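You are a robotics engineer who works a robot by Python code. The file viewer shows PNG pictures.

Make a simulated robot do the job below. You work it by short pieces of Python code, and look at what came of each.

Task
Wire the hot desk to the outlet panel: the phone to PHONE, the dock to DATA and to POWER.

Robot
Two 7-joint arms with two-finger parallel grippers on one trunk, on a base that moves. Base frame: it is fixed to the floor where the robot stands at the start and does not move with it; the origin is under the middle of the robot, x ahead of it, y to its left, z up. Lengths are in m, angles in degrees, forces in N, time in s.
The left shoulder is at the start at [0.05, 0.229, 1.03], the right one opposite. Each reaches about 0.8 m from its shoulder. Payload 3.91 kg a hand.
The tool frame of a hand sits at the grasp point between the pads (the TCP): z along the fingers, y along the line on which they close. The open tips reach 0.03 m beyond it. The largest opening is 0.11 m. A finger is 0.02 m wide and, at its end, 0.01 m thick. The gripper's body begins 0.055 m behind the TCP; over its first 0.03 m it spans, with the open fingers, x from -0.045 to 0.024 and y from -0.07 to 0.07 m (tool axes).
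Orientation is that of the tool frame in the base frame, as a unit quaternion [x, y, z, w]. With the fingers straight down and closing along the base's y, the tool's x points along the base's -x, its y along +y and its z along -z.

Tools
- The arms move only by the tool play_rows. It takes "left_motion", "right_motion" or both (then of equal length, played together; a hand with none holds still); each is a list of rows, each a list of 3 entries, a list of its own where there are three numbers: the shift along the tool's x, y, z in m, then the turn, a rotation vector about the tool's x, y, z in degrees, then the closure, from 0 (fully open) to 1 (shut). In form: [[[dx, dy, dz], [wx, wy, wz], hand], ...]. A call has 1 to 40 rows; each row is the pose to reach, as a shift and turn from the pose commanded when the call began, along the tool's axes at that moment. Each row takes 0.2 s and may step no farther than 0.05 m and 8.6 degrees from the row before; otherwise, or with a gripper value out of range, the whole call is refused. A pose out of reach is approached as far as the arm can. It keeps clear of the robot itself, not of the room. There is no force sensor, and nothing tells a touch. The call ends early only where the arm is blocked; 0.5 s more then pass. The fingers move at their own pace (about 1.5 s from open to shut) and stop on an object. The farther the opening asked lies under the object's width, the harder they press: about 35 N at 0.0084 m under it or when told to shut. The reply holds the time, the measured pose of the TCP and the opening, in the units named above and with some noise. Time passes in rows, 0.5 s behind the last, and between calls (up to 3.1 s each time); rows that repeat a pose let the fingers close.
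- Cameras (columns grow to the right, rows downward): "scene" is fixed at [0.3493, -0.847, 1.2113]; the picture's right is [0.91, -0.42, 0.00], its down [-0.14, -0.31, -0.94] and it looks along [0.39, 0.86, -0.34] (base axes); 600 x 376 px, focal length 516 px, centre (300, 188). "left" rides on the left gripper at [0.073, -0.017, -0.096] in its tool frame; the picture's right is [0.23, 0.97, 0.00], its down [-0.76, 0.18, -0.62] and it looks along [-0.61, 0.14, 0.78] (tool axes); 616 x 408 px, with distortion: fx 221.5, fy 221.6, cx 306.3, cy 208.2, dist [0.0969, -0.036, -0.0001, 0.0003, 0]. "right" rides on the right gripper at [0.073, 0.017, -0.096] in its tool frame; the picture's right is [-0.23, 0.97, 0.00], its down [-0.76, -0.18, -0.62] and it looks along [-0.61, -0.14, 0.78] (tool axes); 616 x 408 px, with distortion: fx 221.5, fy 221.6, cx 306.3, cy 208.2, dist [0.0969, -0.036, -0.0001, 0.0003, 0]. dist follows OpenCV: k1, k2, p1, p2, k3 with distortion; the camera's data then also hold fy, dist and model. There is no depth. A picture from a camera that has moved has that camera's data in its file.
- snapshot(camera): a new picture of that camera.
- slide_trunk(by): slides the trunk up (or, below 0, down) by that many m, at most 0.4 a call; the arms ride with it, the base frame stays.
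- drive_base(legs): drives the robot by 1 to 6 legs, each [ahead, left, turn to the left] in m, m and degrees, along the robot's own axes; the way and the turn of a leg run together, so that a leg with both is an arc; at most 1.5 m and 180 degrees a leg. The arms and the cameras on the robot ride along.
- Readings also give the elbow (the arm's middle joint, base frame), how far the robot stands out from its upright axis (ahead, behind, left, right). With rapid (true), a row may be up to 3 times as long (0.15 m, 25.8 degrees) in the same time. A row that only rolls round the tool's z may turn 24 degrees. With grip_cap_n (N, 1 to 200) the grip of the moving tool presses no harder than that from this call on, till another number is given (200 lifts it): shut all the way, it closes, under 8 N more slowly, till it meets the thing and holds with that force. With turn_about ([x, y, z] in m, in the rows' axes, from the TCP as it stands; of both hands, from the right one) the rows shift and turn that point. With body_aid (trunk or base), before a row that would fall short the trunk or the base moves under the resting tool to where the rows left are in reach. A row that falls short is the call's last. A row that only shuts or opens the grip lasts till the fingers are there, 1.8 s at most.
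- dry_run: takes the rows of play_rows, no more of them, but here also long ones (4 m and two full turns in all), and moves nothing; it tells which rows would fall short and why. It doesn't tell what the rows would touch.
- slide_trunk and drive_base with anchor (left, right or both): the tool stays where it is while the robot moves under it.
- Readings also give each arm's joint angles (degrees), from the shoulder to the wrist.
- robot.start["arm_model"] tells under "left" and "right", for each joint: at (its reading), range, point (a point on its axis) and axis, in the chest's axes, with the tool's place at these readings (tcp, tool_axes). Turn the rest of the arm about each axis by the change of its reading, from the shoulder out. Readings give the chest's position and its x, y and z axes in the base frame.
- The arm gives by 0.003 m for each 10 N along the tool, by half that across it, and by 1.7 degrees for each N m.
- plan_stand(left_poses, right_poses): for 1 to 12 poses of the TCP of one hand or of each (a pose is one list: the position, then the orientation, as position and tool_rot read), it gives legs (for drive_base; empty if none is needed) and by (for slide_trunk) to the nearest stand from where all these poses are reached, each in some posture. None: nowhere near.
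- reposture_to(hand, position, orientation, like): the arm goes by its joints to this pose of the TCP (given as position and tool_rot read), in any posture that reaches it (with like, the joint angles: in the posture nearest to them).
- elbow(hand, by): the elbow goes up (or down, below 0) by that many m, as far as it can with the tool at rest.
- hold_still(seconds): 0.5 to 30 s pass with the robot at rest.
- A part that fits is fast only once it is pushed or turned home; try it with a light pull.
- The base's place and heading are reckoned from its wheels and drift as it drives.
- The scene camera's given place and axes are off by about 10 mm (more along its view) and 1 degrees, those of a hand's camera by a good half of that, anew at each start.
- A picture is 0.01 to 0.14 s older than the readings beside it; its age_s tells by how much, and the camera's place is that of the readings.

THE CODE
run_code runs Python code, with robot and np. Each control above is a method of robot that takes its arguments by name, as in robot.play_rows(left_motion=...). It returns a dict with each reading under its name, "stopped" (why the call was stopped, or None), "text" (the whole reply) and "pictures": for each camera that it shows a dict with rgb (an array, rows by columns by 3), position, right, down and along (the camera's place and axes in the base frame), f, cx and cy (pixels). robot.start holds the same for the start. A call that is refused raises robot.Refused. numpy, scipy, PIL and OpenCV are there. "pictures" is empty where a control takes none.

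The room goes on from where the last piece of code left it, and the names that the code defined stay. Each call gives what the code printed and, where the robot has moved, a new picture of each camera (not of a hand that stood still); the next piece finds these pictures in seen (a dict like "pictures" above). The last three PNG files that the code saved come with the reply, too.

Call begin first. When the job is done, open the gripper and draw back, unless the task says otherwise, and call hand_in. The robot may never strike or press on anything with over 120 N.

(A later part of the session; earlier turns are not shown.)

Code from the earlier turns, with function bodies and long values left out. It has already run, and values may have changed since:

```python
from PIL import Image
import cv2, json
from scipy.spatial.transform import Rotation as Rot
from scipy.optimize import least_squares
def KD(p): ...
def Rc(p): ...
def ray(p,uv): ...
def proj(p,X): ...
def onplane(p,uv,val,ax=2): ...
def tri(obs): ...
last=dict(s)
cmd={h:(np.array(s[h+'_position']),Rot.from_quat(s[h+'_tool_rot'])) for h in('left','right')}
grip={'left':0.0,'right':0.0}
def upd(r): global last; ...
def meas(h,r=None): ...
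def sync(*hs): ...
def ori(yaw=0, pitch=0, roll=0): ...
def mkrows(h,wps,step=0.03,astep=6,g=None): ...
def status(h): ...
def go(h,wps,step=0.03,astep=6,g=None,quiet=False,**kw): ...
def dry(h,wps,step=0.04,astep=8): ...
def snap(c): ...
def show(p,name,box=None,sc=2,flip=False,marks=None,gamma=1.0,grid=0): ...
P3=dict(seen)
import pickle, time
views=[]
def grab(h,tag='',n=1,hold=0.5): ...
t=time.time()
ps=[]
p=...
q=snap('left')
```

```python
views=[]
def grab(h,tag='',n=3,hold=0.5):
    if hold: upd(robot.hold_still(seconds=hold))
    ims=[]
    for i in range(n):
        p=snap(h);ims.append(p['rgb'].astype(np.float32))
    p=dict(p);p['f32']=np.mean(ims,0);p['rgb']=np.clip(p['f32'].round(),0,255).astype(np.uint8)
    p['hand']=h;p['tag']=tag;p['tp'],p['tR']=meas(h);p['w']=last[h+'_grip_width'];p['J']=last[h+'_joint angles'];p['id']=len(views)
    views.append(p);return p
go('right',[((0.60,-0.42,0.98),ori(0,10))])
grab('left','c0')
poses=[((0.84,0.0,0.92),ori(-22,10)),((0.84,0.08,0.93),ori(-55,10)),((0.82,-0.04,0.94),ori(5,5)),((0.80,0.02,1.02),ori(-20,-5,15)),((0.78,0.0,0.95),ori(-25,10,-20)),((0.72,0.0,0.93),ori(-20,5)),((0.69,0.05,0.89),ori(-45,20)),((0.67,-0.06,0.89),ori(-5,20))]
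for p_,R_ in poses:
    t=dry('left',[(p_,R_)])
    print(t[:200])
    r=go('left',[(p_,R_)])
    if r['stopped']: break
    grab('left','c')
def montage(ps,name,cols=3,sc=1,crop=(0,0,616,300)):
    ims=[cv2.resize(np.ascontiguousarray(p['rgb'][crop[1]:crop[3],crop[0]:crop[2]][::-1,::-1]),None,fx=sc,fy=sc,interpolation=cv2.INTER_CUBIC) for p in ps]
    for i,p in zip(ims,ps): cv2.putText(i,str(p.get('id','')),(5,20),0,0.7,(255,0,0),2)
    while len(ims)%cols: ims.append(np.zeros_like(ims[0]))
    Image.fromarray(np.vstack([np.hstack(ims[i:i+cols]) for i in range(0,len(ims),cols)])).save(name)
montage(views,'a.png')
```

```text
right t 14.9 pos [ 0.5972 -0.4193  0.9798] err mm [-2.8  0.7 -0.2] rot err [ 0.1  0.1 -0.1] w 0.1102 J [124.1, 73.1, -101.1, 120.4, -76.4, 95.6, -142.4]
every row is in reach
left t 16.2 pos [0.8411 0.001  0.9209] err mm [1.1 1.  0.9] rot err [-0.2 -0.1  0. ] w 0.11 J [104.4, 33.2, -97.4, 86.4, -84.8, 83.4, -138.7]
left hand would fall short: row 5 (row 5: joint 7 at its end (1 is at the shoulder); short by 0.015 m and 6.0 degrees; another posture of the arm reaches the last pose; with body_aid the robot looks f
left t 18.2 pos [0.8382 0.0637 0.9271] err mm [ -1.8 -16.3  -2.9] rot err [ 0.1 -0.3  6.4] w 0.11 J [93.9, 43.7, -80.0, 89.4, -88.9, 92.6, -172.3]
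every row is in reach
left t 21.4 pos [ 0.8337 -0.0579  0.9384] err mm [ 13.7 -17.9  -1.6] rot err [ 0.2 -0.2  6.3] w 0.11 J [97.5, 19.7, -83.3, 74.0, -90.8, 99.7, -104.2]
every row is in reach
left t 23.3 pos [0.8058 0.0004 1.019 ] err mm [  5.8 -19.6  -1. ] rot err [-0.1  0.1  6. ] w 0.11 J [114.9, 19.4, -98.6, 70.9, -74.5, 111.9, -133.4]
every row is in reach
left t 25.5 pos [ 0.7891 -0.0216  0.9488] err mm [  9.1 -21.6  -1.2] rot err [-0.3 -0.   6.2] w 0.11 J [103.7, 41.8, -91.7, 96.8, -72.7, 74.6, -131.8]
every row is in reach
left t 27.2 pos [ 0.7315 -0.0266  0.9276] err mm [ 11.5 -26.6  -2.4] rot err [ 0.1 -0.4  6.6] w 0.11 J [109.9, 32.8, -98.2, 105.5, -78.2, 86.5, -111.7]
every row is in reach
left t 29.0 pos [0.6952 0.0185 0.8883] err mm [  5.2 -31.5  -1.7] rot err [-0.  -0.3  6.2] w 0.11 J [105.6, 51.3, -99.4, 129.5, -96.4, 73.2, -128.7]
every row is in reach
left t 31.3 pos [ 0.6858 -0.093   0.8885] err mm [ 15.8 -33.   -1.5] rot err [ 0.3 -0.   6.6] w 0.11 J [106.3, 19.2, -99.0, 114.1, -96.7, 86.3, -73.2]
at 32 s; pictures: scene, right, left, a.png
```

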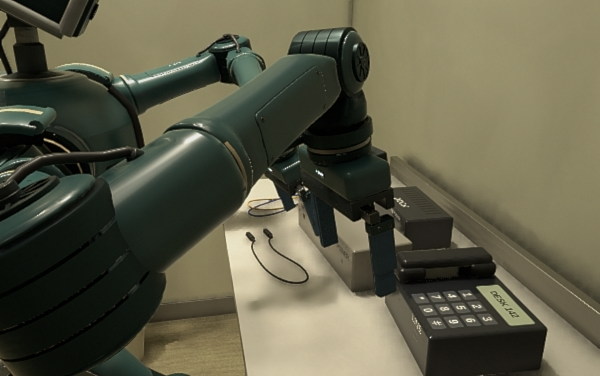

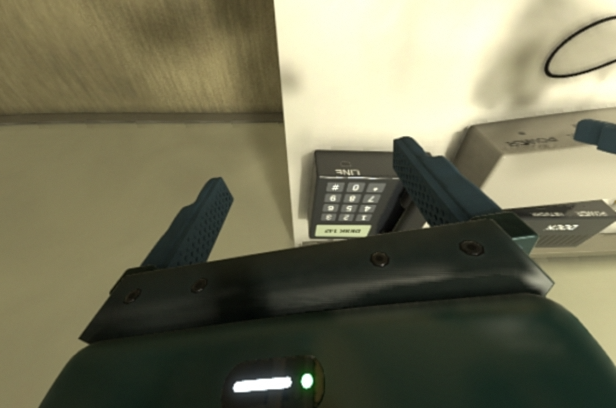

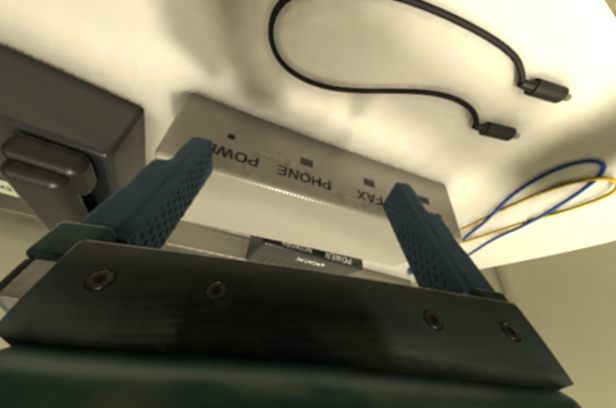

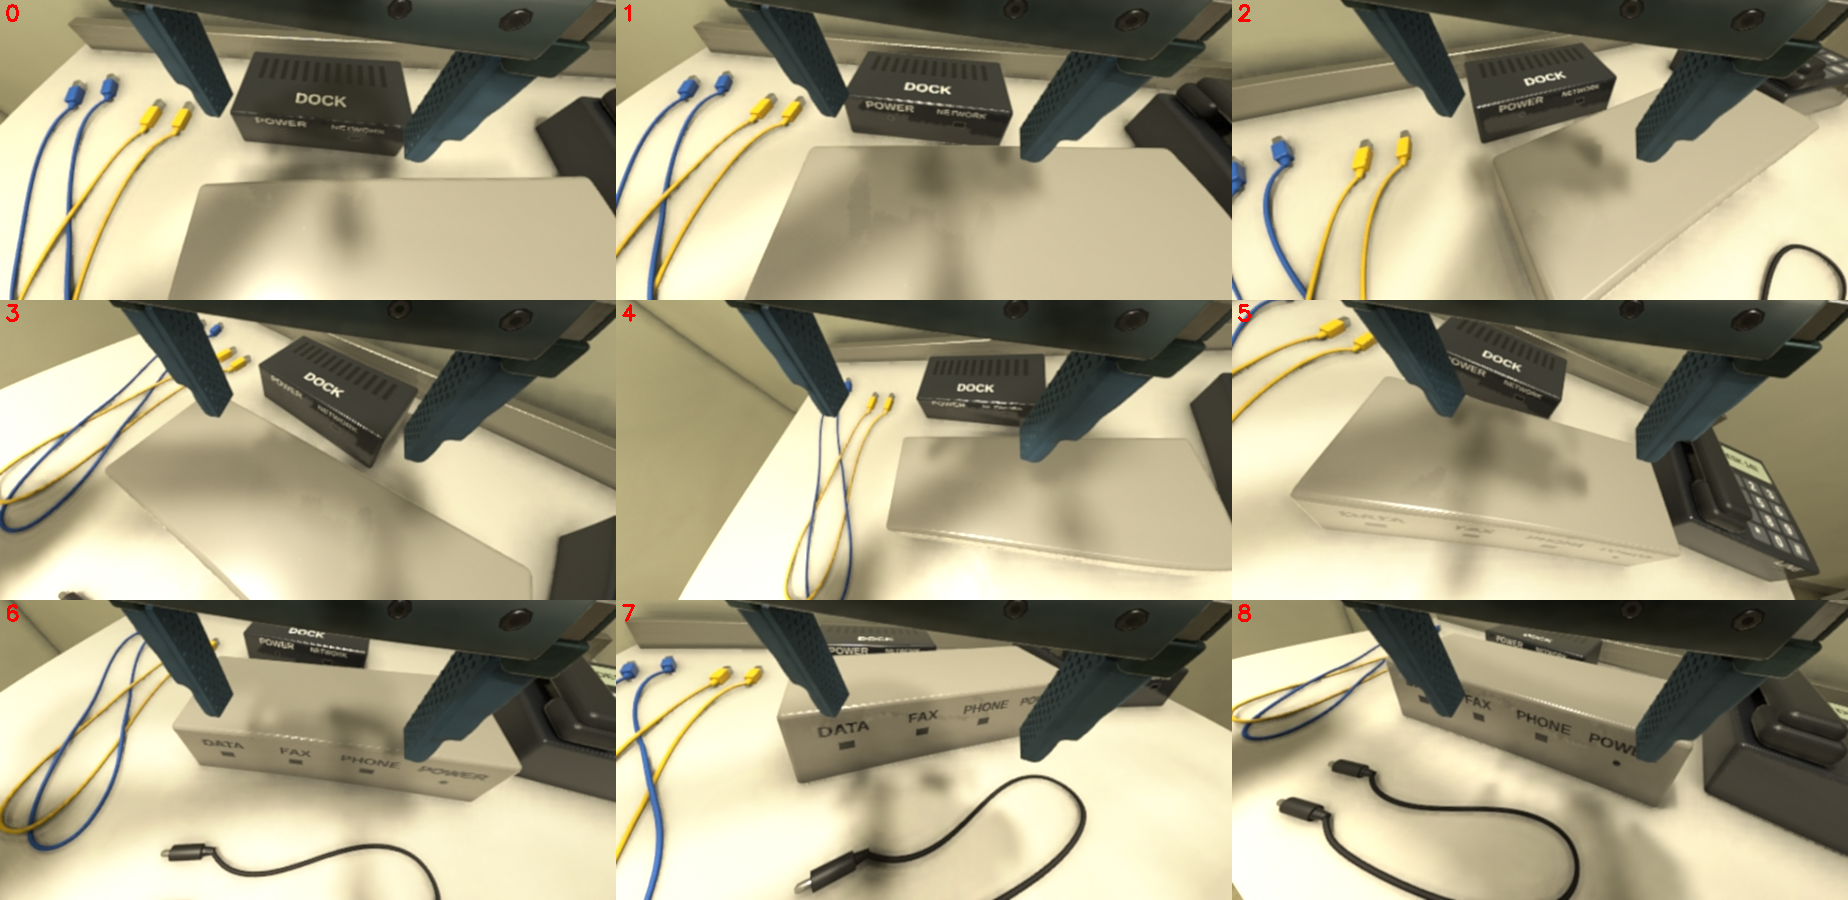

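```python
def go(h,wps,step=0.03,astep=6,g=None,quiet=False,free=True,check=True,**kw):
    if free: sync(h)
    rows,end=mkrows(h,wps,step,astep,g)
    assert len(rows)<=40,len(rows)
    if check:
        t=robot.dry_run(**{h+'_motion':rows})['text']
        if 'every row is in reach' not in t: raise RuntimeError(t)
    r=upd(robot.play_rows(**{h+'_motion':rows},**kw))
    if g is not None: grip[h]=g
    cmd[h]=end
    r['bad']=bool(r['stopped']) or 'short' in r['text'] or 'blocked' in r['text']
    if r['bad']:
        print('STOPPED',r['stopped']); print(r['text']); status(h); sync(h)
    elif not quiet: status(h)
    return r
def tour(h,poses,tag):
    out=[]
    for p_,R_ in poses:
        try: r=go(h,[(p_,R_)])
        except RuntimeError as e: print('skip',p_,str(e)[:150]); continue
        if r['bad']: break
        out.append(grab(h,tag))
    return out
n0=len(views)
tour('left',[((0.69,-0.04,0.87),ori(-25,25)),((0.68,0.0,0.87),ori(-20,30,20)),((0.68,0.02,0.88),ori(-20,25,-20)),((0.69,0.10,0.87),ori(-60,25)),((0.70,0.20,0.88),ori(-25,0)),((0.80,0.20,0.87),ori(-25,5)),((0.70,0.26,0.98),ori(-25,5))],'c')
montage(views[n0:],'a.png')
```

```text
left t 33.2 pos [ 0.69   -0.0399  0.8694] err mm [ 0.   0.1 -0.6] rot err [-0.  -0.2 -0.2] w 0.11 J [105.3, 36.5, -103.4, 128.3, -108.2, 73.7, -99.1]
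left t 34.9 pos [ 0.6814 -0.0009  0.8694] err mm [ 1.4 -0.9 -0.6] rot err [-0.2  0.   0.3] w 0.11 J [109.9, 29.3, -109.8, 133.8, -113.6, 91.4, -89.7]
left t 37.2 pos [0.679  0.0202 0.8811] err mm [-1.   0.2  1.1] rot err [-0.1 -0.2 -0.1] w 0.11 J [103.5, 62.1, -101.8, 136.7, -102.5, 57.9, -106.0]
left t 39.6 pos [0.6902 0.1005 0.8691] err mm [ 0.2  0.5 -0.9] rot err [ 0.   0.3 -0.4] w 0.11 J [105.1, 74.9, -104.2, 132.6, -89.9, 62.9, -172.1]
left t 42.1 pos [0.6999 0.2    0.8822] err mm [-0.1  0.   2.2] rot err [ 0.2 -0.2  0.3] w 0.11 J [112.4, 74.3, -106.9, 121.2, -82.7, 91.0, -148.4]
left t 44.1 pos [0.8006 0.2013 0.8678] err mm [ 0.6  1.3 -2.2] rot err [ 0.1  0.1 -0.1] w 0.11 J [106.2, 64.6, -106.2, 101.1, -85.2, 82.6, -159.2]
left t 46.2 pos [0.7005 0.2579 0.9799] err mm [ 0.5 -2.1 -0.1] rot err [-0.1 -0.  -0.1] w 0.11 J [119.8, 82.1, -95.3, 115.9, -77.1, 105.0, -159.1]
at 47 s; pictures: scene, left, a.png
```

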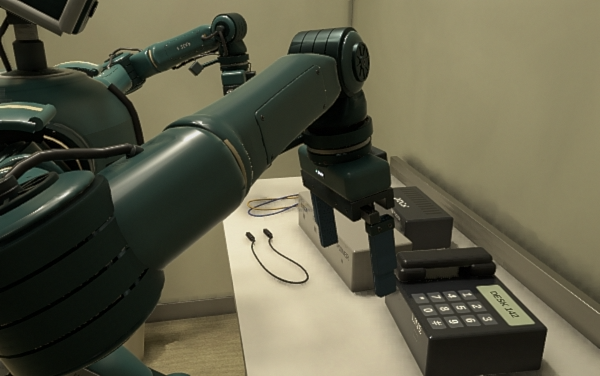

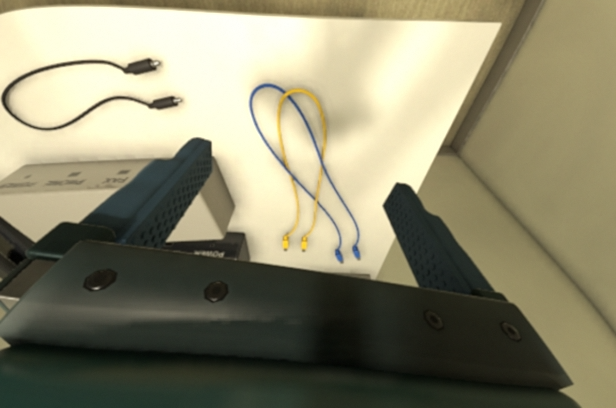

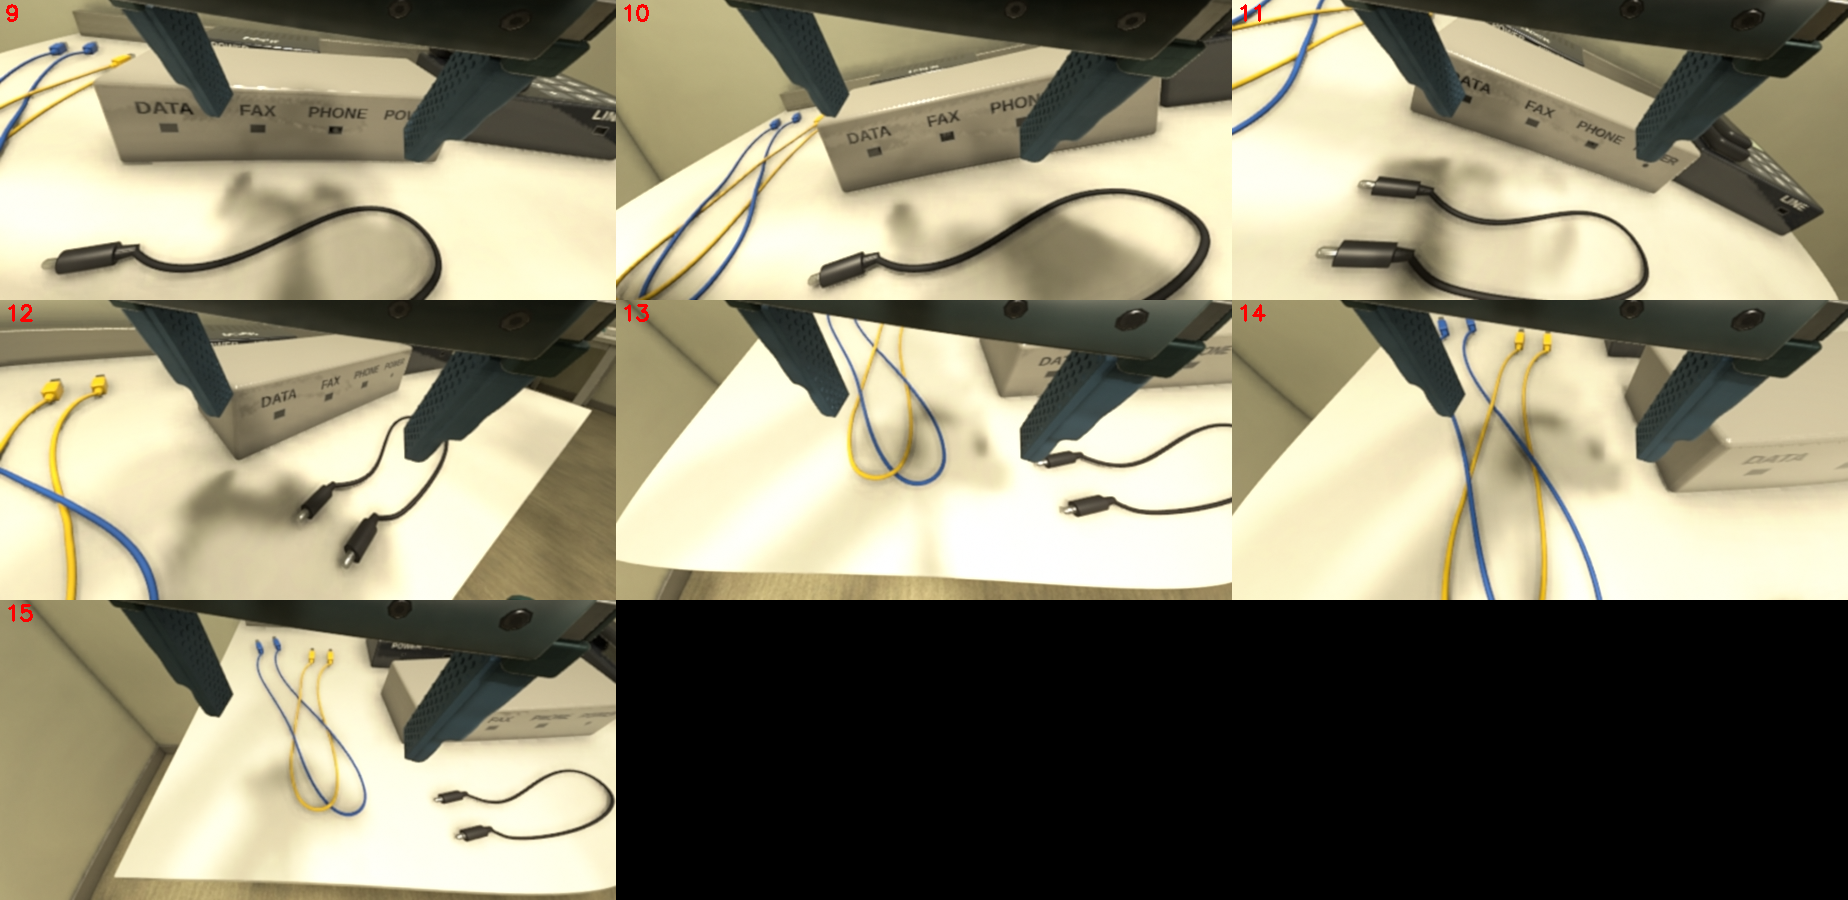

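```python
show(views[14],'a.png',(270,20,430,200),7,True)
show(views[13],'b.png',(270,90,400,260),7,True)
show(views[12],'c.png',(480,0,616,240),4,True);
```

```text
at 47 s; pictures: a.png, b.png, c.png
```

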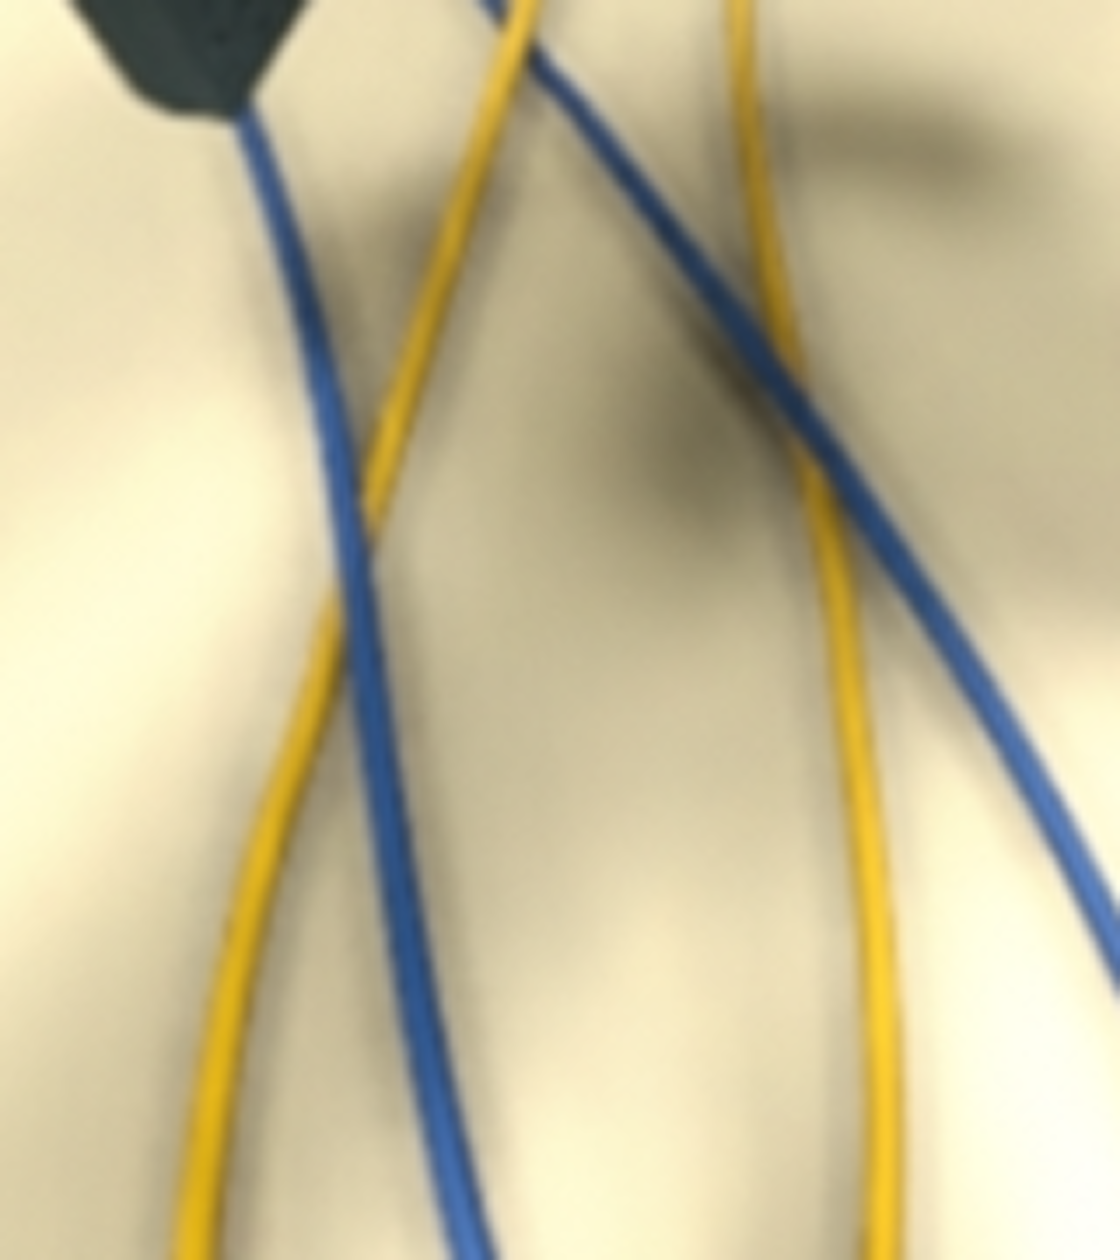

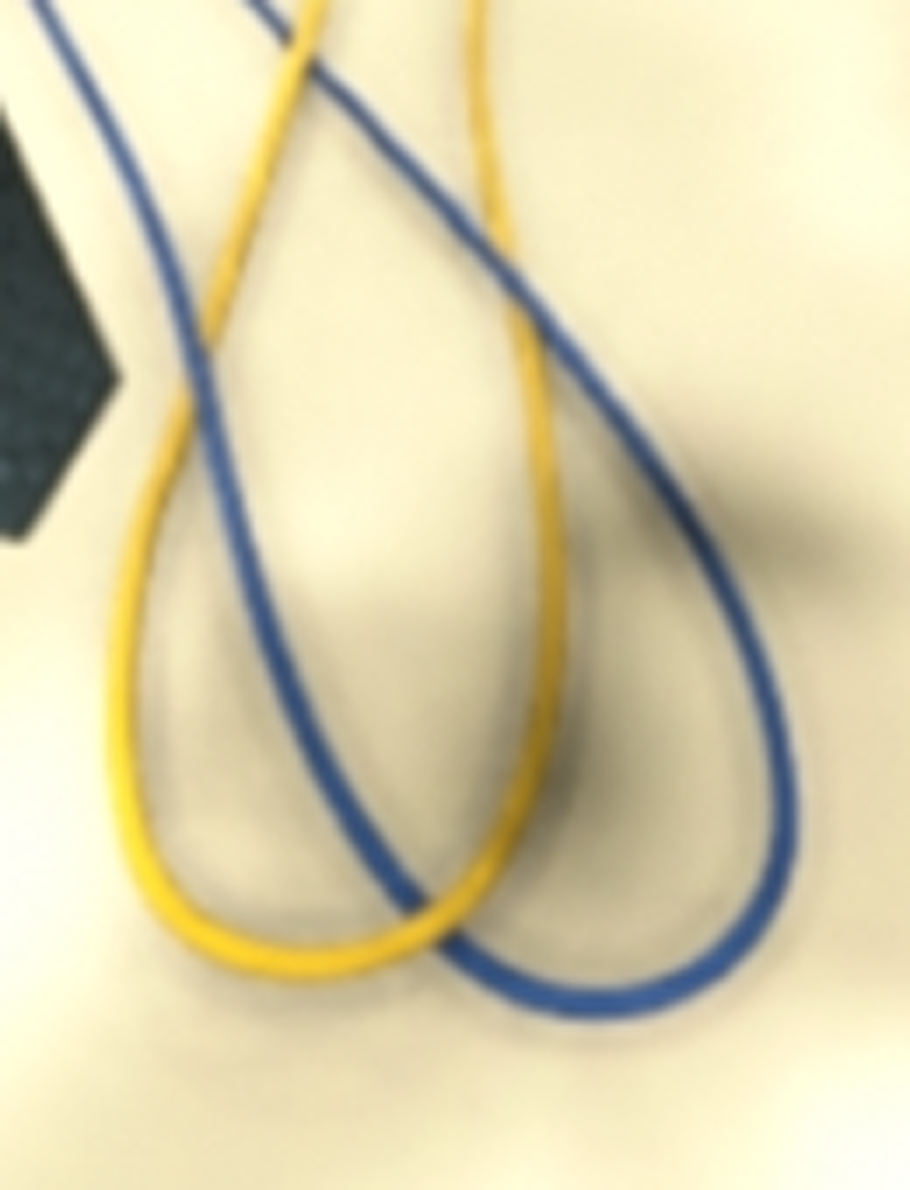

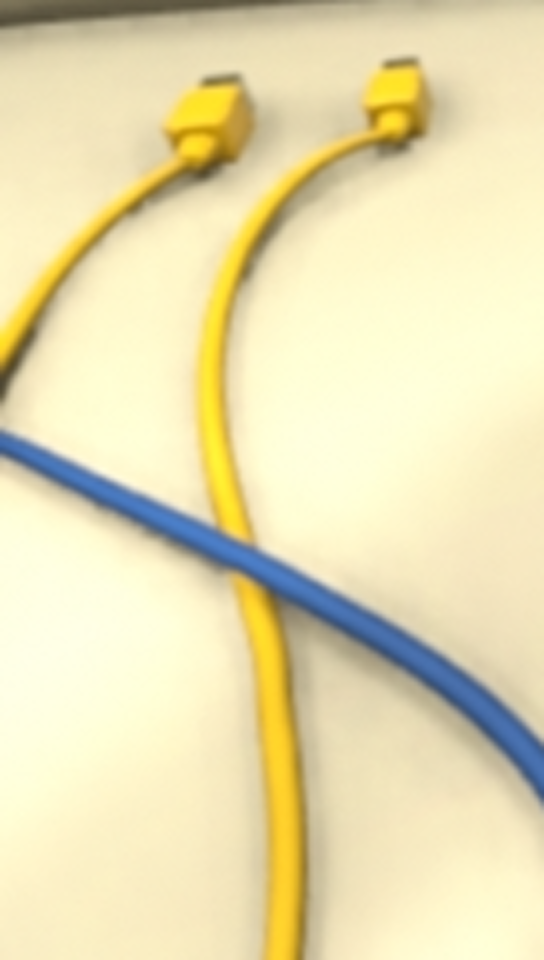

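```python
n1=len(views)
tour('right',[((0.66,-0.33,0.88),ori(-5,25)),((0.67,-0.30,0.88),ori(-30,25,15)),((0.67,-0.36,0.88),ori(25,20,-10)),((0.74,-0.33,0.93),ori(0,0)),((0.68,-0.16,0.90),ori(5,25)),((0.68,-0.10,0.87),ori(30,25)),((0.68,-0.08,0.87),ori(-15,25)),((0.68,-0.02,0.88),ori(5,25,20)),((0.69,-0.05,0.88),ori(5,20,-15)),((0.70,-0.05,0.96),ori(5,10)),((0.83,-0.04,0.93),ori(0,8)),((0.83,-0.08,0.93),ori(30,12)),((0.82,-0.05,0.93),ori(-25,12)),((0.70,-0.25,1.0),ori(0,5))],'c')
montage(views[n1:],'a.png')
```

```text
right t 48.1 pos [ 0.6609 -0.3318  0.8796] err mm [ 0.9 -1.8 -0.4] rot err [-0.3  0.  -0. ] w 0.1102 J [111.2, 58.6, -109.9, 129.3, -106.0, 71.8, -111.7]
right t 49.9 pos [ 0.6697 -0.298   0.8808] err mm [-0.3  2.   0.8] rot err [-0.2 -0.2  0. ] w 0.1102 J [106.9, 54.8, -105.6, 130.8, -111.5, 71.5, -76.3]
right t 53.1 pos [ 0.6699 -0.3606  0.879 ] err mm [-0.1 -0.6 -1. ] rot err [0.3 0.1 0. ] w 0.1102 J [112.2, 62.7, -110.4, 124.1, -99.5, 69.8, -154.0]
right t 55.2 pos [ 0.7407 -0.3305  0.931 ] err mm [ 0.7 -0.5  1. ] rot err [0.  0.1 0.1] w 0.1102 J [112.2, 37.8, -106.2, 88.7, -72.6, 88.4, -142.3]
right t 57.6 pos [ 0.68   -0.1591  0.9003] err mm [0.  0.9 0.3] rot err [ 0.   0.2 -0.3] w 0.1102 J [114.7, 25.9, -106.5, 120.5, -98.6, 69.5, -98.1]
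right t 59.5 pos [ 0.6797 -0.1021  0.8696] err mm [-0.3 -2.1 -0.4] rot err [-0.1 -0.   0. ] w 0.1102 J [108.6, 20.9, -105.8, 116.8, -100.4, 60.4, -119.9]
right t 62.0 pos [ 0.6799 -0.0799  0.8715] err mm [-0.1  0.1  1.5] rot err [ 0.2 -0.2 -0.3] w 0.1102 J [110.9, 5.0, -105.6, 108.9, -98.6, 78.2, -70.0]
right t 63.8 pos [ 0.6818 -0.0188  0.8789] err mm [ 1.8  1.2 -1.1] rot err [ 0.1 -0.4  0.1] w 0.1102 J [103.7, 11.6, -100.4, 112.0, -107.0, 57.9, -82.6]
right t 66.0 pos [ 0.6887 -0.051   0.8819] err mm [-1.3 -1.   1.9] rot err [-0.1  0.5 -0.3] w 0.1102 J [112.6, -4.2, -105.4, 97.4, -90.6, 83.2, -98.0]
right t 67.5 pos [ 0.701  -0.0503  0.9597] err mm [ 1.  -0.3 -0.3] rot err [ 0.1 -0.2  0.4] w 0.1102 J [113.4, 4.2, -94.3, 90.3, -76.2, 83.8, -110.2]
right t 70.0 pos [ 0.8291 -0.0391  0.931 ] err mm [-0.9  0.9  1. ] rot err [ 0.1  0.1 -0.2] w 0.1102 J [104.5, -12.7, -97.7, 46.0, -78.1, 86.7, -132.0]
right t 72.1 pos [ 0.83   -0.0813  0.93  ] err mm [ 0.  -1.3  0. ] rot err [-0.  -0.   0.2] w 0.1102 J [103.1, -0.1, -94.9, 60.5, -80.3, 81.0, -160.0]
right t 75.0 pos [ 0.8196 -0.05    0.9286] err mm [-0.4  0.  -1.4] rot err [ 0.   0.1 -0.4] w 0.1102 J [106.9, -11.0, -102.0, 53.6, -79.3, 85.6, -101.9]
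right t 78.4 pos [ 0.7023 -0.2482  0.9996] err mm [ 2.3  1.8 -0.4] rot err [-0.3 -0.3 -0.1] w 0.1102 J [114.7, 34.0, -93.5, 98.9, -72.6, 94.2, -125.0]
at 79 s; pictures: scene, right, a.png
```

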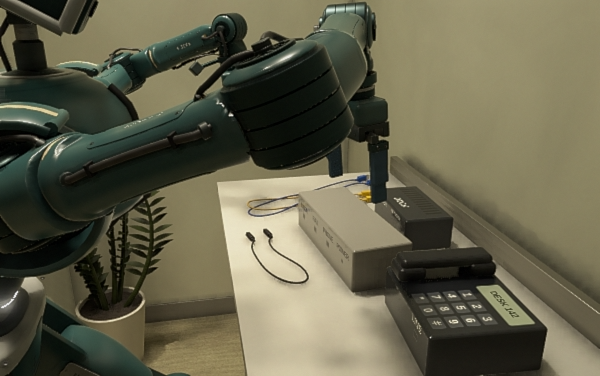

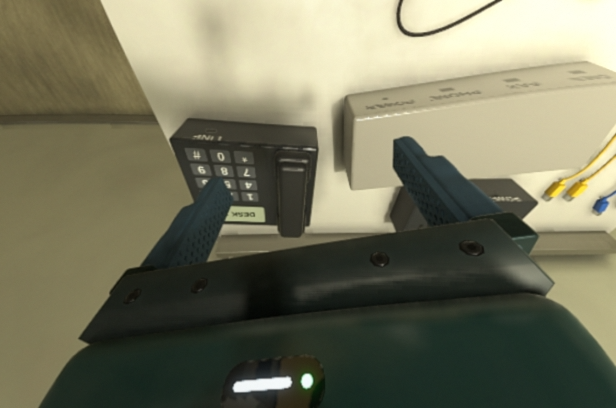

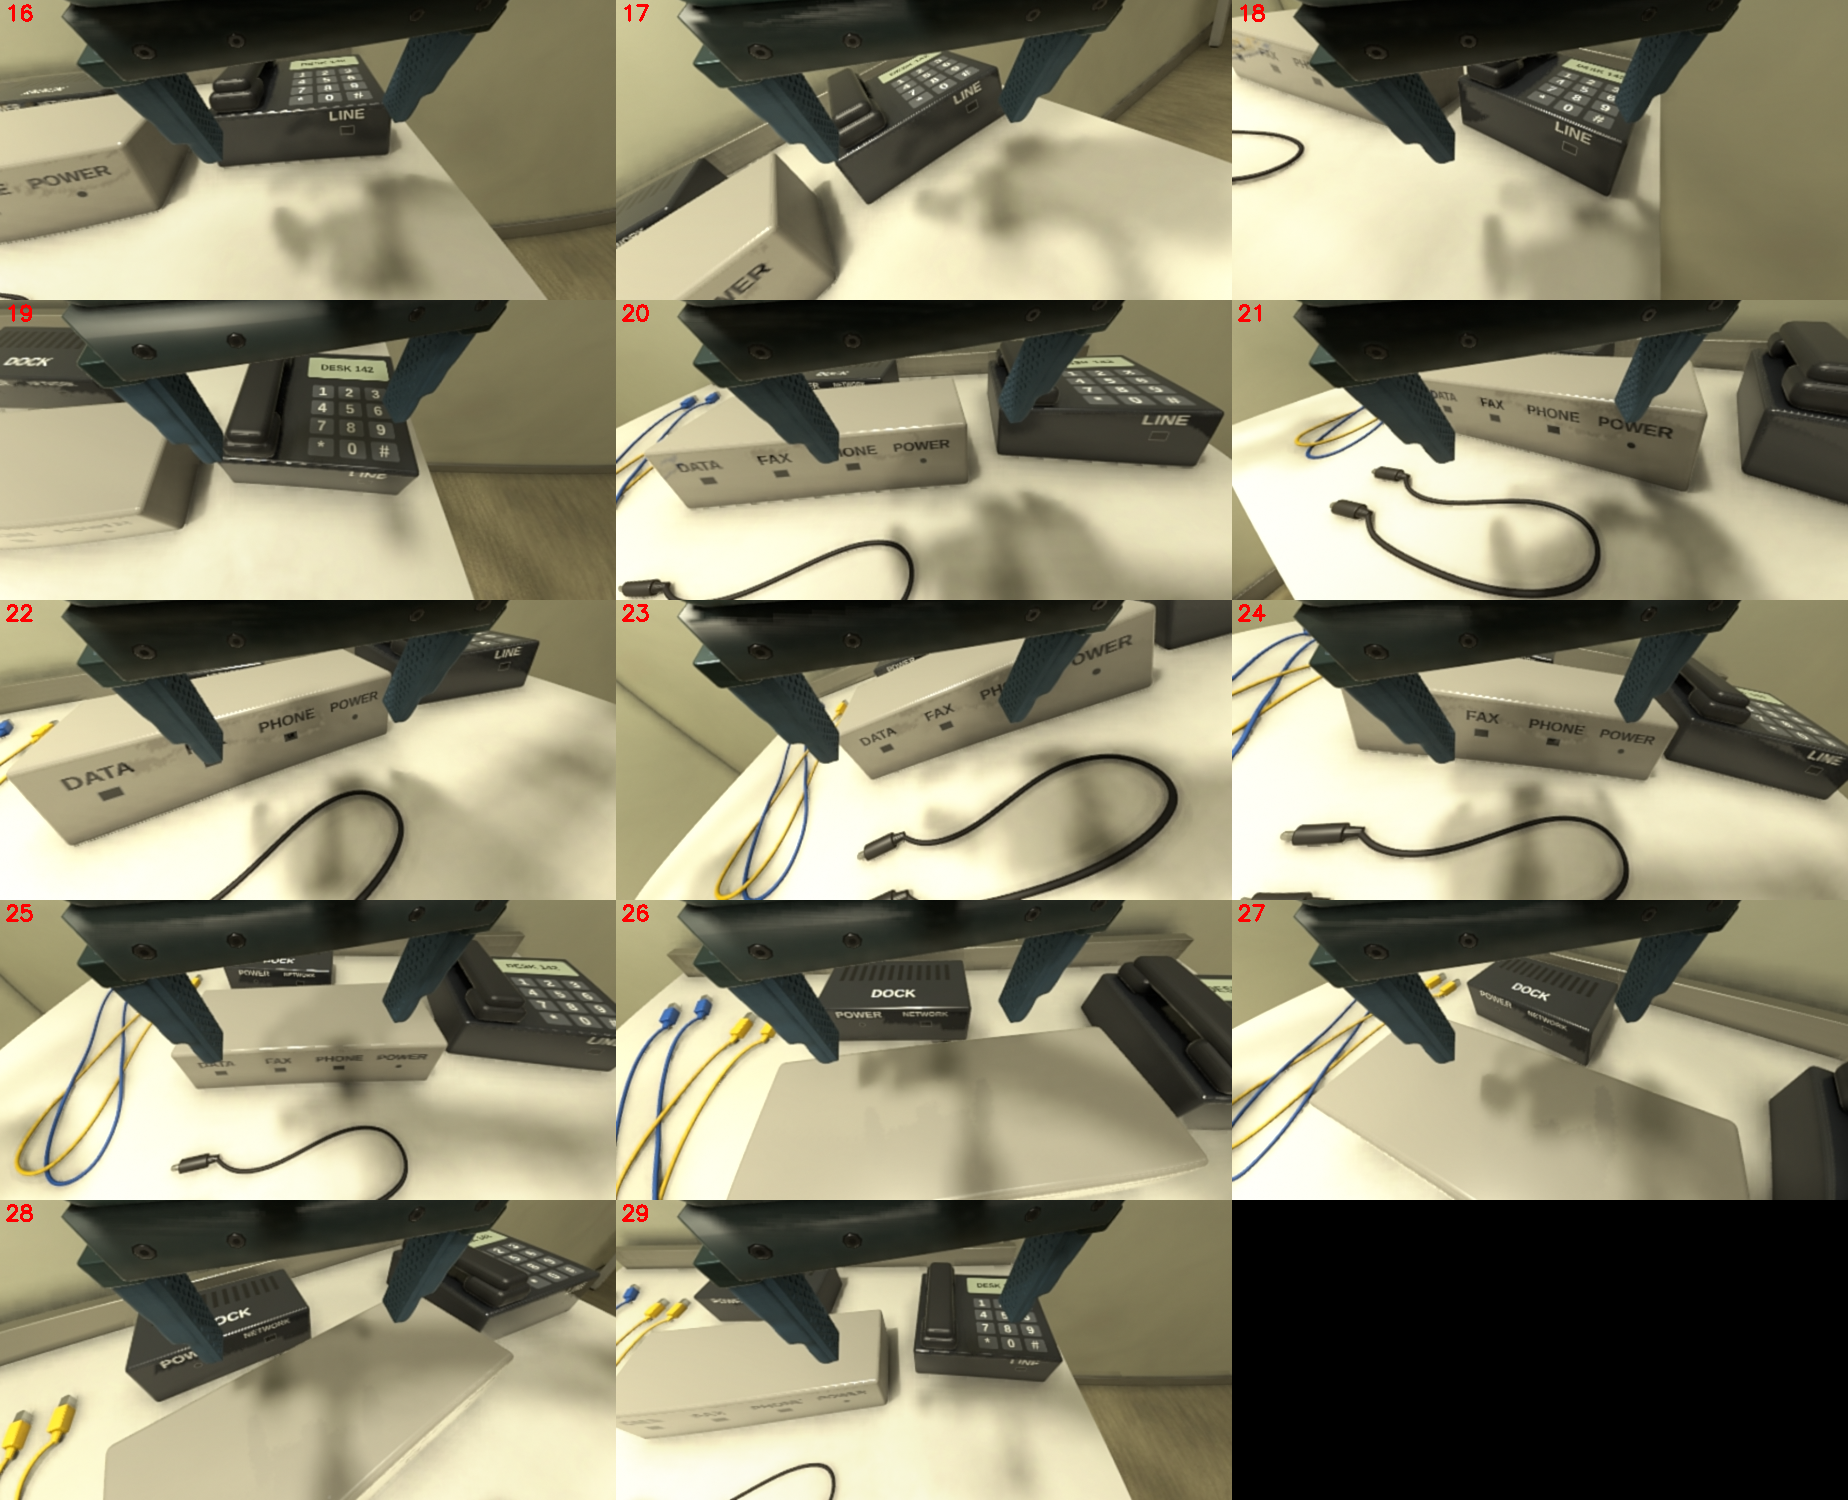

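```python
def mp(x,y): return (615-(x%616),299-(y%300))
picks={6:dict(DATA=(228,754),FAX=(296,762),PHONE=(366,771),POWER=(444,782)),
7:dict(DATA=(847,745),FAX=(922,732),PHONE=(983,721)),
8:dict(FAX=(1479,717),PHONE=(1541,737),POWER=(1616,762)),
9:dict(DATA=(169,128),FAX=(258,129),PHONE=(335,130),LINE=(601,130)),
10:dict(DATA=(874,152),FAX=(947,136)),
11:dict(FAX=(1532,123),PHONE=(1591,145),POWER=(1645,165),LINE=(1781,210)),
12:dict(DATA=(279,414),FAX=(329,397),PHONE=(364,384),POWER=(392,375)),
20:dict(DATA=(708,481),FAX=(781,473),PHONE=(853,467),POWER=(923,461),LINE=(1158,436)),
21:dict(DATA=(1448,409),FAX=(1495,418),PHONE=(1553,429),POWER=(1631,445)),
22:dict(DATA=(111,794),PHONE=(291,736),POWER=(355,717),LINE=(505,666)),
23:dict(DATA=(887,749),FAX=(946,725),POWER=(1096,672)),
24:dict(FAX=(1481,733),PHONE=(1553,742),POWER=(1621,751),LINE=(1814,771)),
25:dict(DATA=(221,1073),FAX=(280,1070),PHONE=(338,1068),POWER=(398,1066)),
16:dict(LINE=(347,130),POWER=(83,194)),17:dict(LINE=(972,106)),18:dict(LINE=(1569,148)),
0:dict(O=(314,99),NET=(355,137),DPW=(277,132)),1:dict(O=(922,88),NET=(960,125),DPW=(891,118)),2:dict(O=(1541,79),NET=(1581,101)),3:dict(O=(319,382)),4:dict(O=(971,388)),5:dict(O=(1497,358),NET=(1519,398)),
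26:dict(O=(888,993),NET=(926,1024),DPW=(863,1025)),27:dict(O=(1526,990),NET=(1546,1028)),28:dict(NET=(270,1338))}
obs=[(v,k,mp(*xy)) for v,d in picks.items() for k,xy in d.items()]
HE={'left':np.zeros(6),'right':np.zeros(6)}
def cal(p,he=None):
    he=HE[p['hand']] if he is None else he
    R=Rot.from_matrix(Rc(p)).as_matrix(); q=dict(p)
    q['position']=np.array(p['position'])+R@he[:3]
    R=R@Rot.from_rotvec(he[3:]).as_matrix()
    q['right'],q['down'],q['along']=R[:,0],R[:,1],R[:,2]
    return q
def BA(obs,sig=0.5,verbose=True):
    names=sorted({k for _,k,_ in obs}); ix={k:i for i,k in enumerate(names)}
    X0=np.array([tri([(cal(views[v]),uv) for v,k2,uv in obs if k2==k])[0] for k in names])
    byv={}
    for v,k,uv in obs: byv.setdefault(v,[]).append((ix[k],uv))
    byv={v:(np.array([a for a,_ in l]),np.array([b for _,b in l],float)) for v,l in byv.items()}
    def f(x):
        he={'left':x[:6],'right':x[6:12]};X=x[12:].reshape(-1,3);r=[]
        for v,(ii,uv) in byv.items():
            r.append(((proj(cal(views[v],he[views[v]['hand']]),X[ii])-uv)/sig).ravel())
        r.append(x[:12]/np.array([.006]*3+[.012]*3+[.006]*3+[.012]*3))
        return np.concatenate(r)
    sol=least_squares(f,np.r_[HE['left'],HE['right'],X0.ravel()],loss='soft_l1',x_scale=1e-3)
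    x=sol.x;HE['left']=x[:6].copy();HE['right']=x[6:12].copy()
    C=np.linalg.inv(sol.jac.T@sol.jac);sd=np.sqrt(np.diag(C))
    X={k:x[12+3*i:15+3*i].copy() for k,i in ix.items()}
    res=np.array([proj(cal(views[v]),X[k])[0]-uv for v,k,uv in obs])
    if verbose:
        for h,o in(('left',0),('right',6)): print(h,(HE[h][:3]*1e3).round(2),np.degrees(HE[h][3:]).round(2),'sd',(sd[o:o+3]*1e3).round(2),np.degrees(sd[o+3:o+6]).round(2))
        print('rms',res.std(),'med',np.median(np.abs(res)),len(obs))
    return X,res
X,res=BA(obs)
for k in X: print(k,X[k])
for o,r_ in zip(obs,res):
    if np.linalg.norm(r_)>1.2: print(o,r_)
```

```text
left [ 0.74 -0.8   5.73] [-0.16  0.43 -0.23] sd [1.04 1.16 0.77] [0.24 0.2  0.13]
right [ 2.29  0.87 -5.61] [-0.79 -0.14  0.01] sd [0.88 1.25 0.61] [0.24 0.16 0.09]
rms 0.9458315181858328 med 0.4253151531070358 70
DATA [0.7624 0.0555 0.7996]
DPW [0.9313 0.0224 0.8024]
FAX [ 0.7543 -0.0141  0.7995]
LINE [ 0.7237 -0.3809  0.7993]
NET [ 0.9141 -0.0542  0.8012]
O [ 0.9516 -0.0162  0.828 ]
PHONE [ 0.7457 -0.0835  0.7993]
POWER [ 0.738  -0.1541  0.7988]
(6, 'POWER', (171, 117)) [0.8452 1.3051]
(7, 'DATA', (384, 154)) [-1.2714  0.694 ]
(7, 'FAX', (309, 167)) [-0.9929  1.5885]
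(8, 'FAX', (368, 182)) [1.5141 0.6513]
(8, 'PHONE', (306, 162)) [1.3707 0.1011]
(9, 'LINE', (14, 169)) [ 1.7491 -0.3079]
(10, 'DATA', (357, 147)) [ 0.1891 -1.2401]
(10, 'FAX', (284, 163)) [-0.0147 -1.4976]
(12, 'DATA', (336, 185)) [-1.582  -0.3395]
(20, 'FAX', (450, 126)) [-0.8593 -0.8629]
(20, 'POWER', (308, 138)) [-1.7433  0.3174]
(20, 'LINE', (73, 163)) [-1.2327 -0.0994]
(22, 'DATA', (504, 105)) [0.2953 2.0077]
(22, 'POWER', (260, 182)) [0.503  1.1186]
(22, 'LINE', (110, 233)) [2.3578 0.0391]
(23, 'FAX', (285, 174)) [-0.06   -1.5211]
(0, 'O', (301, 200)) [-1.5291  0.0692]
(0, 'DPW', (338, 167)) [-6.4345  0.0319]
(1, 'NET', (271, 174)) [1.9663 0.5363]
(2, 'NET', (266, 198)) [1.6622 1.0271]
(5, 'O', (350, 241)) [-1.0263 -2.029 ]
(27, 'NET', (301, 171)) [ 0.3338 -1.7439]
at 79 s; pictures: none, as the robot has not moved
```

```python
def rect(p,O,ex,ey,w,h,res,img=None):
    # image centred on O; columns along ex, rows along -ey
    nx,ny=int(round(w/res)),int(round(h/res))
    a=(np.arange(nx)-(nx-1)/2)*res;b=-(np.arange(ny)-(ny-1)/2)*res
    Pw=np.array(O)+a[None,:,None]*np.array(ex)+b[:,None,None]*np.array(ey)
    Y=(Pw-p['position'])@Rc(p);K,D=KD(p)
    x=Y[...,0]/Y[...,2];y=Y[...,1]/Y[...,2];r2=x*x+y*y;k=1+D[0]*r2+D[1]*r2*r2
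    u=K[0,0]*(x*k+2*D[2]*x*y+D[3]*(r2+2*x*x))+K[0,2];v=K[1,1]*(y*k+D[2]*(r2+2*y*y)+2*D[3]*x*y)+K[1,2]
    bad=(Y[...,2]<=0)|(r2>3.2); u[bad]=-100
    src=p.get('f32',p['rgb'].astype(np.float32)) if img is None else img
    return cv2.remap(src,u.astype(np.float32),v.astype(np.float32),cv2.INTER_CUBIC),u,v
def face(yaw):
    a=np.radians(yaw);return np.array([np.cos(a),np.sin(a),0]),np.array([np.sin(a),-np.cos(a),0])
Z=np.array([0,0,1.])
d=X['DATA']-X['POWER'];yawP=np.degrees(np.arctan2(-d[0],d[1]));print(yawP)
nP,eP=face(yawP);cP=(X['DATA']+X['POWER'])/2
def savef(a,name,gamma=1): Image.fromarray((255*(np.clip(a,0,255)/255)**gamma).astype(np.uint8)).save(name)
def lab(a,t):
    a=np.ascontiguousarray(a);cv2.putText(a,str(t),(3,14),0,0.5,(255,0,0),1);return a
def tile(ims,cols):
    ims=list(ims)
    while len(ims)%cols: ims.append(np.zeros_like(ims[0]))
    return np.vstack([np.hstack(ims[i:i+cols]) for i in range(0,len(ims),cols)])
savef(tile([lab(rect(cal(views[v]),cP,eP,Z,0.32,0.09,0.0005)[0],v) for v in(6,7,8,9,10,11,12,20,21,22,23,24,25,16)],2),'a.png')
savef(tile([lab(rect(cal(views[v]),np.array([0.87,-0.1,0.828]),[0,-1,0],[1,0,0],0.7,0.45,0.001)[0],v) for v in(0,4,19,26,29,25)],2),'b.png',0.7)
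```

```text
-6.637115726634911
at 79 s; pictures: a.png, b.png
```

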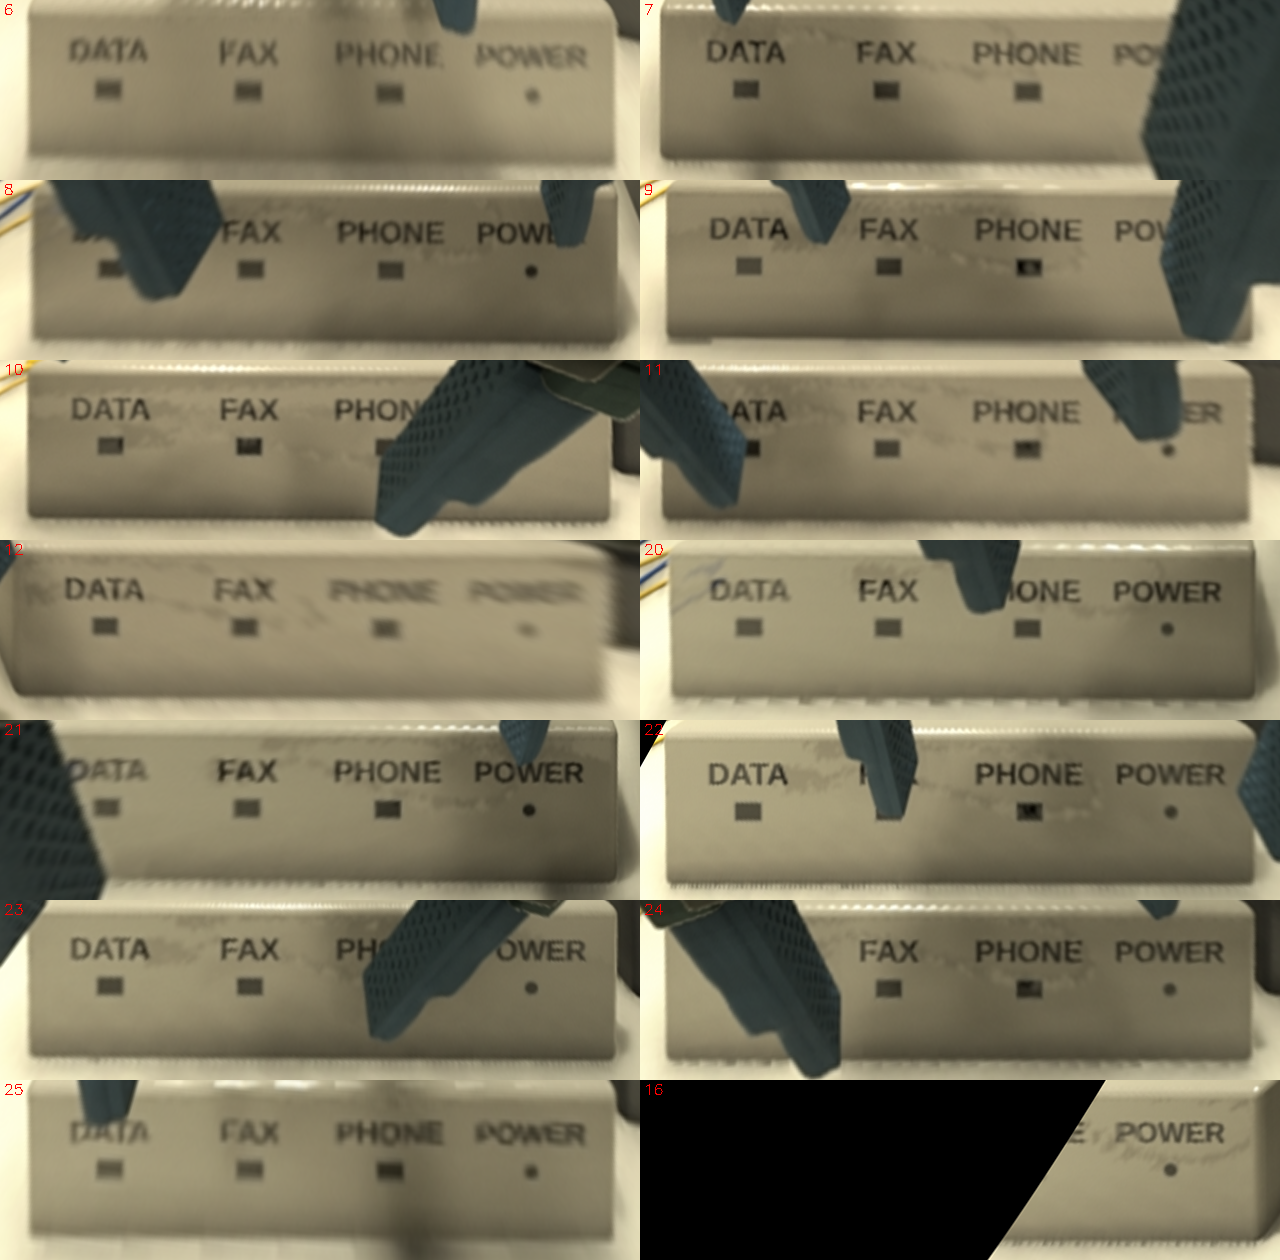

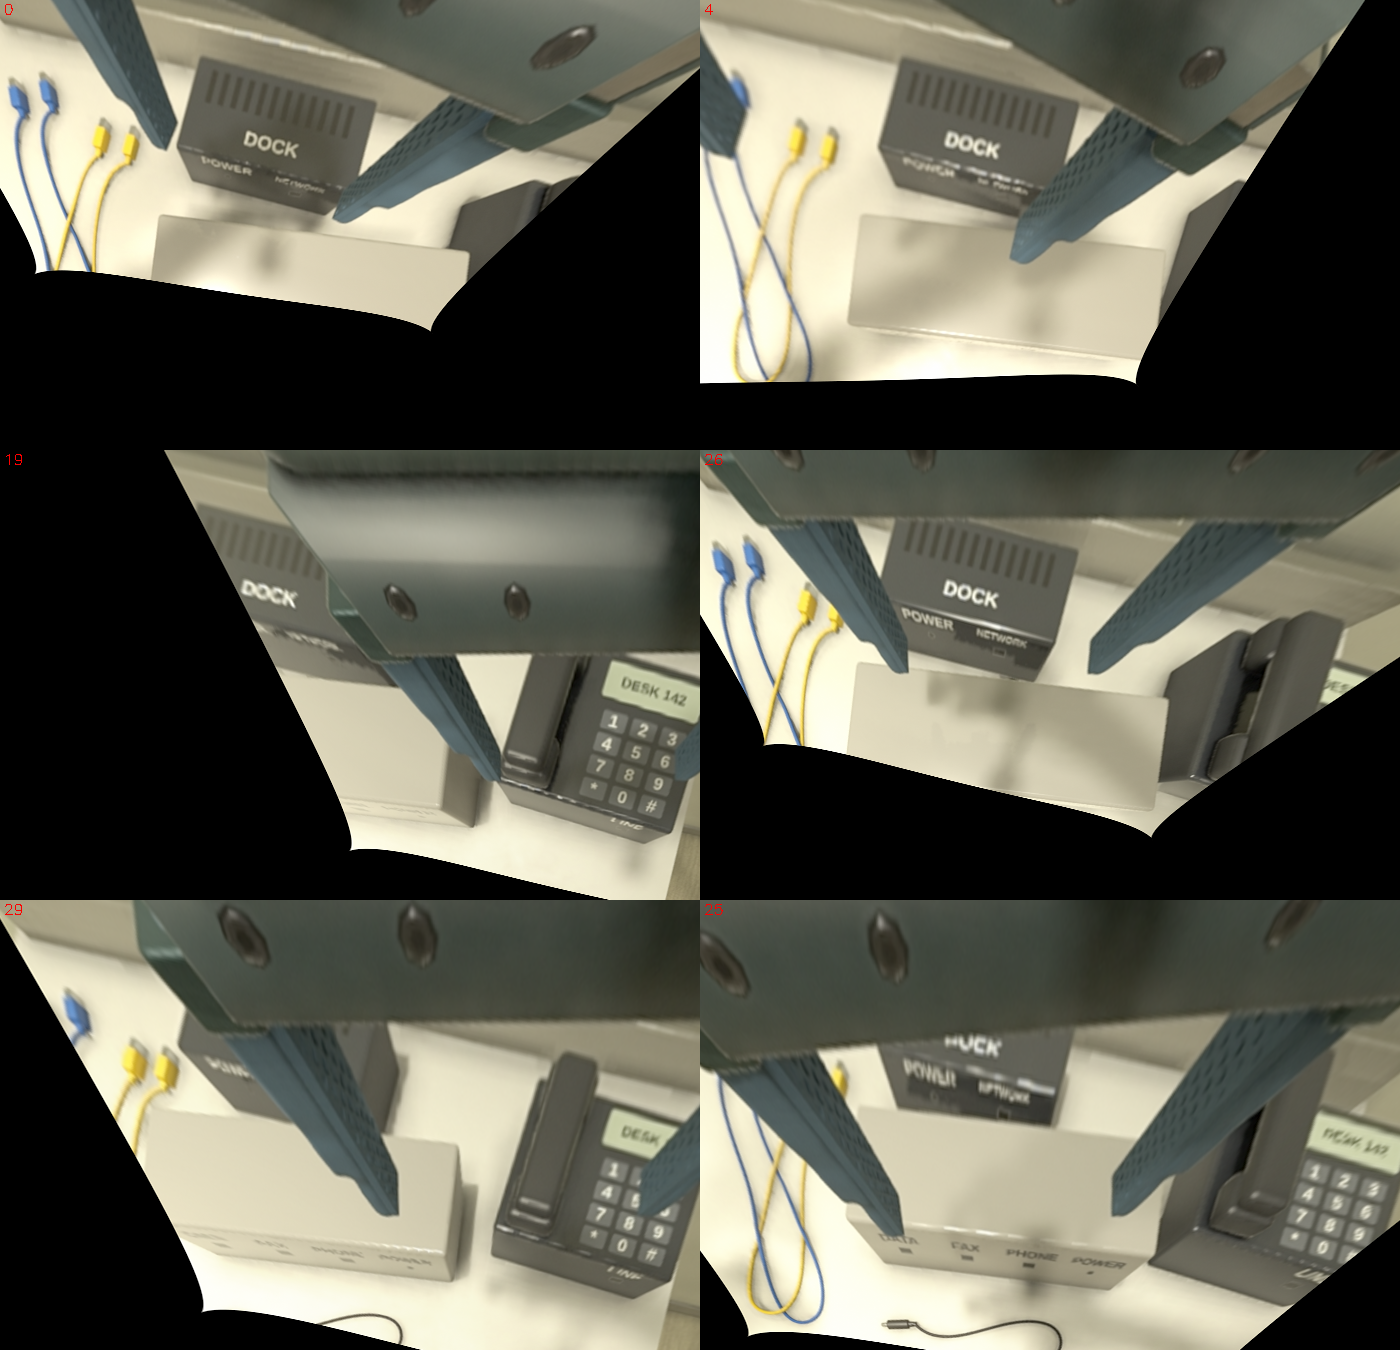

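```python
def gray(p):
    if 'g' not in p: p['g']=cv2.cvtColor(p.get('f32',p['rgb'].astype(np.float32)).astype(np.float32),cv2.COLOR_RGB2GRAY)
    return p['g']
for p in views: gray(p)
MASK={}
m=np.zeros((408,616),np.uint8)
cv2.fillPoly(m,[np.array([(0,262),(28,246),(60,220),(80,216),(152,157),(170,156),(190,135),(214,137),(215,176),(165,246),(418,284),(380,207),(395,180),(414,182),(445,218),(497,288),(540,330),(615,380),(615,407),(0,407)])],1);MASK['left']=m
m=np.zeros((408,616),np.uint8)
cv2.fillPoly(m,[np.array([(0,407),(75,335),(120,268),(137,262),(180,205),(208,175),(224,175),(236,199),(212,256),(425,225),(390,168),(390,138),(412,134),(430,153),(446,154),(503,209),(520,210),(541,235),(560,290),(615,330),(615,407)])],1);MASK['right']=m
yawD=-13.6;nD,eD=face(yawD); yawH=-16;nH,eH=face(yawH)
cD=(X['DPW']+X['NET'])/2;cD[2]=0.801
savef(tile([lab(rect(cal(views[v]),cD,eD,Z,0.2,0.08,0.0004)[0],v) for v in(0,1,2,3,5,26,27,28,25)],3),'a.png',0.6)
savef(tile([lab(rect(cal(views[v]),X['LINE']-0.05*eH,eH,Z,0.2,0.08,0.0004)[0],v) for v in(16,17,18,20,22,24,9,11,19)],3),'b.png',0.6)
cT=X['LINE']+nH*0.09-eH*0.05;cT[2]=0.826
savef(tile([lab(rect(cal(views[v]),cT,eH,nH,0.22,0.22,0.0005)[0],v) for v in(16,17,18,19,20,25,29,28)],4),'c.png',0.6)
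```

```text
at 79 s; pictures: a.png, b.png, c.png
```

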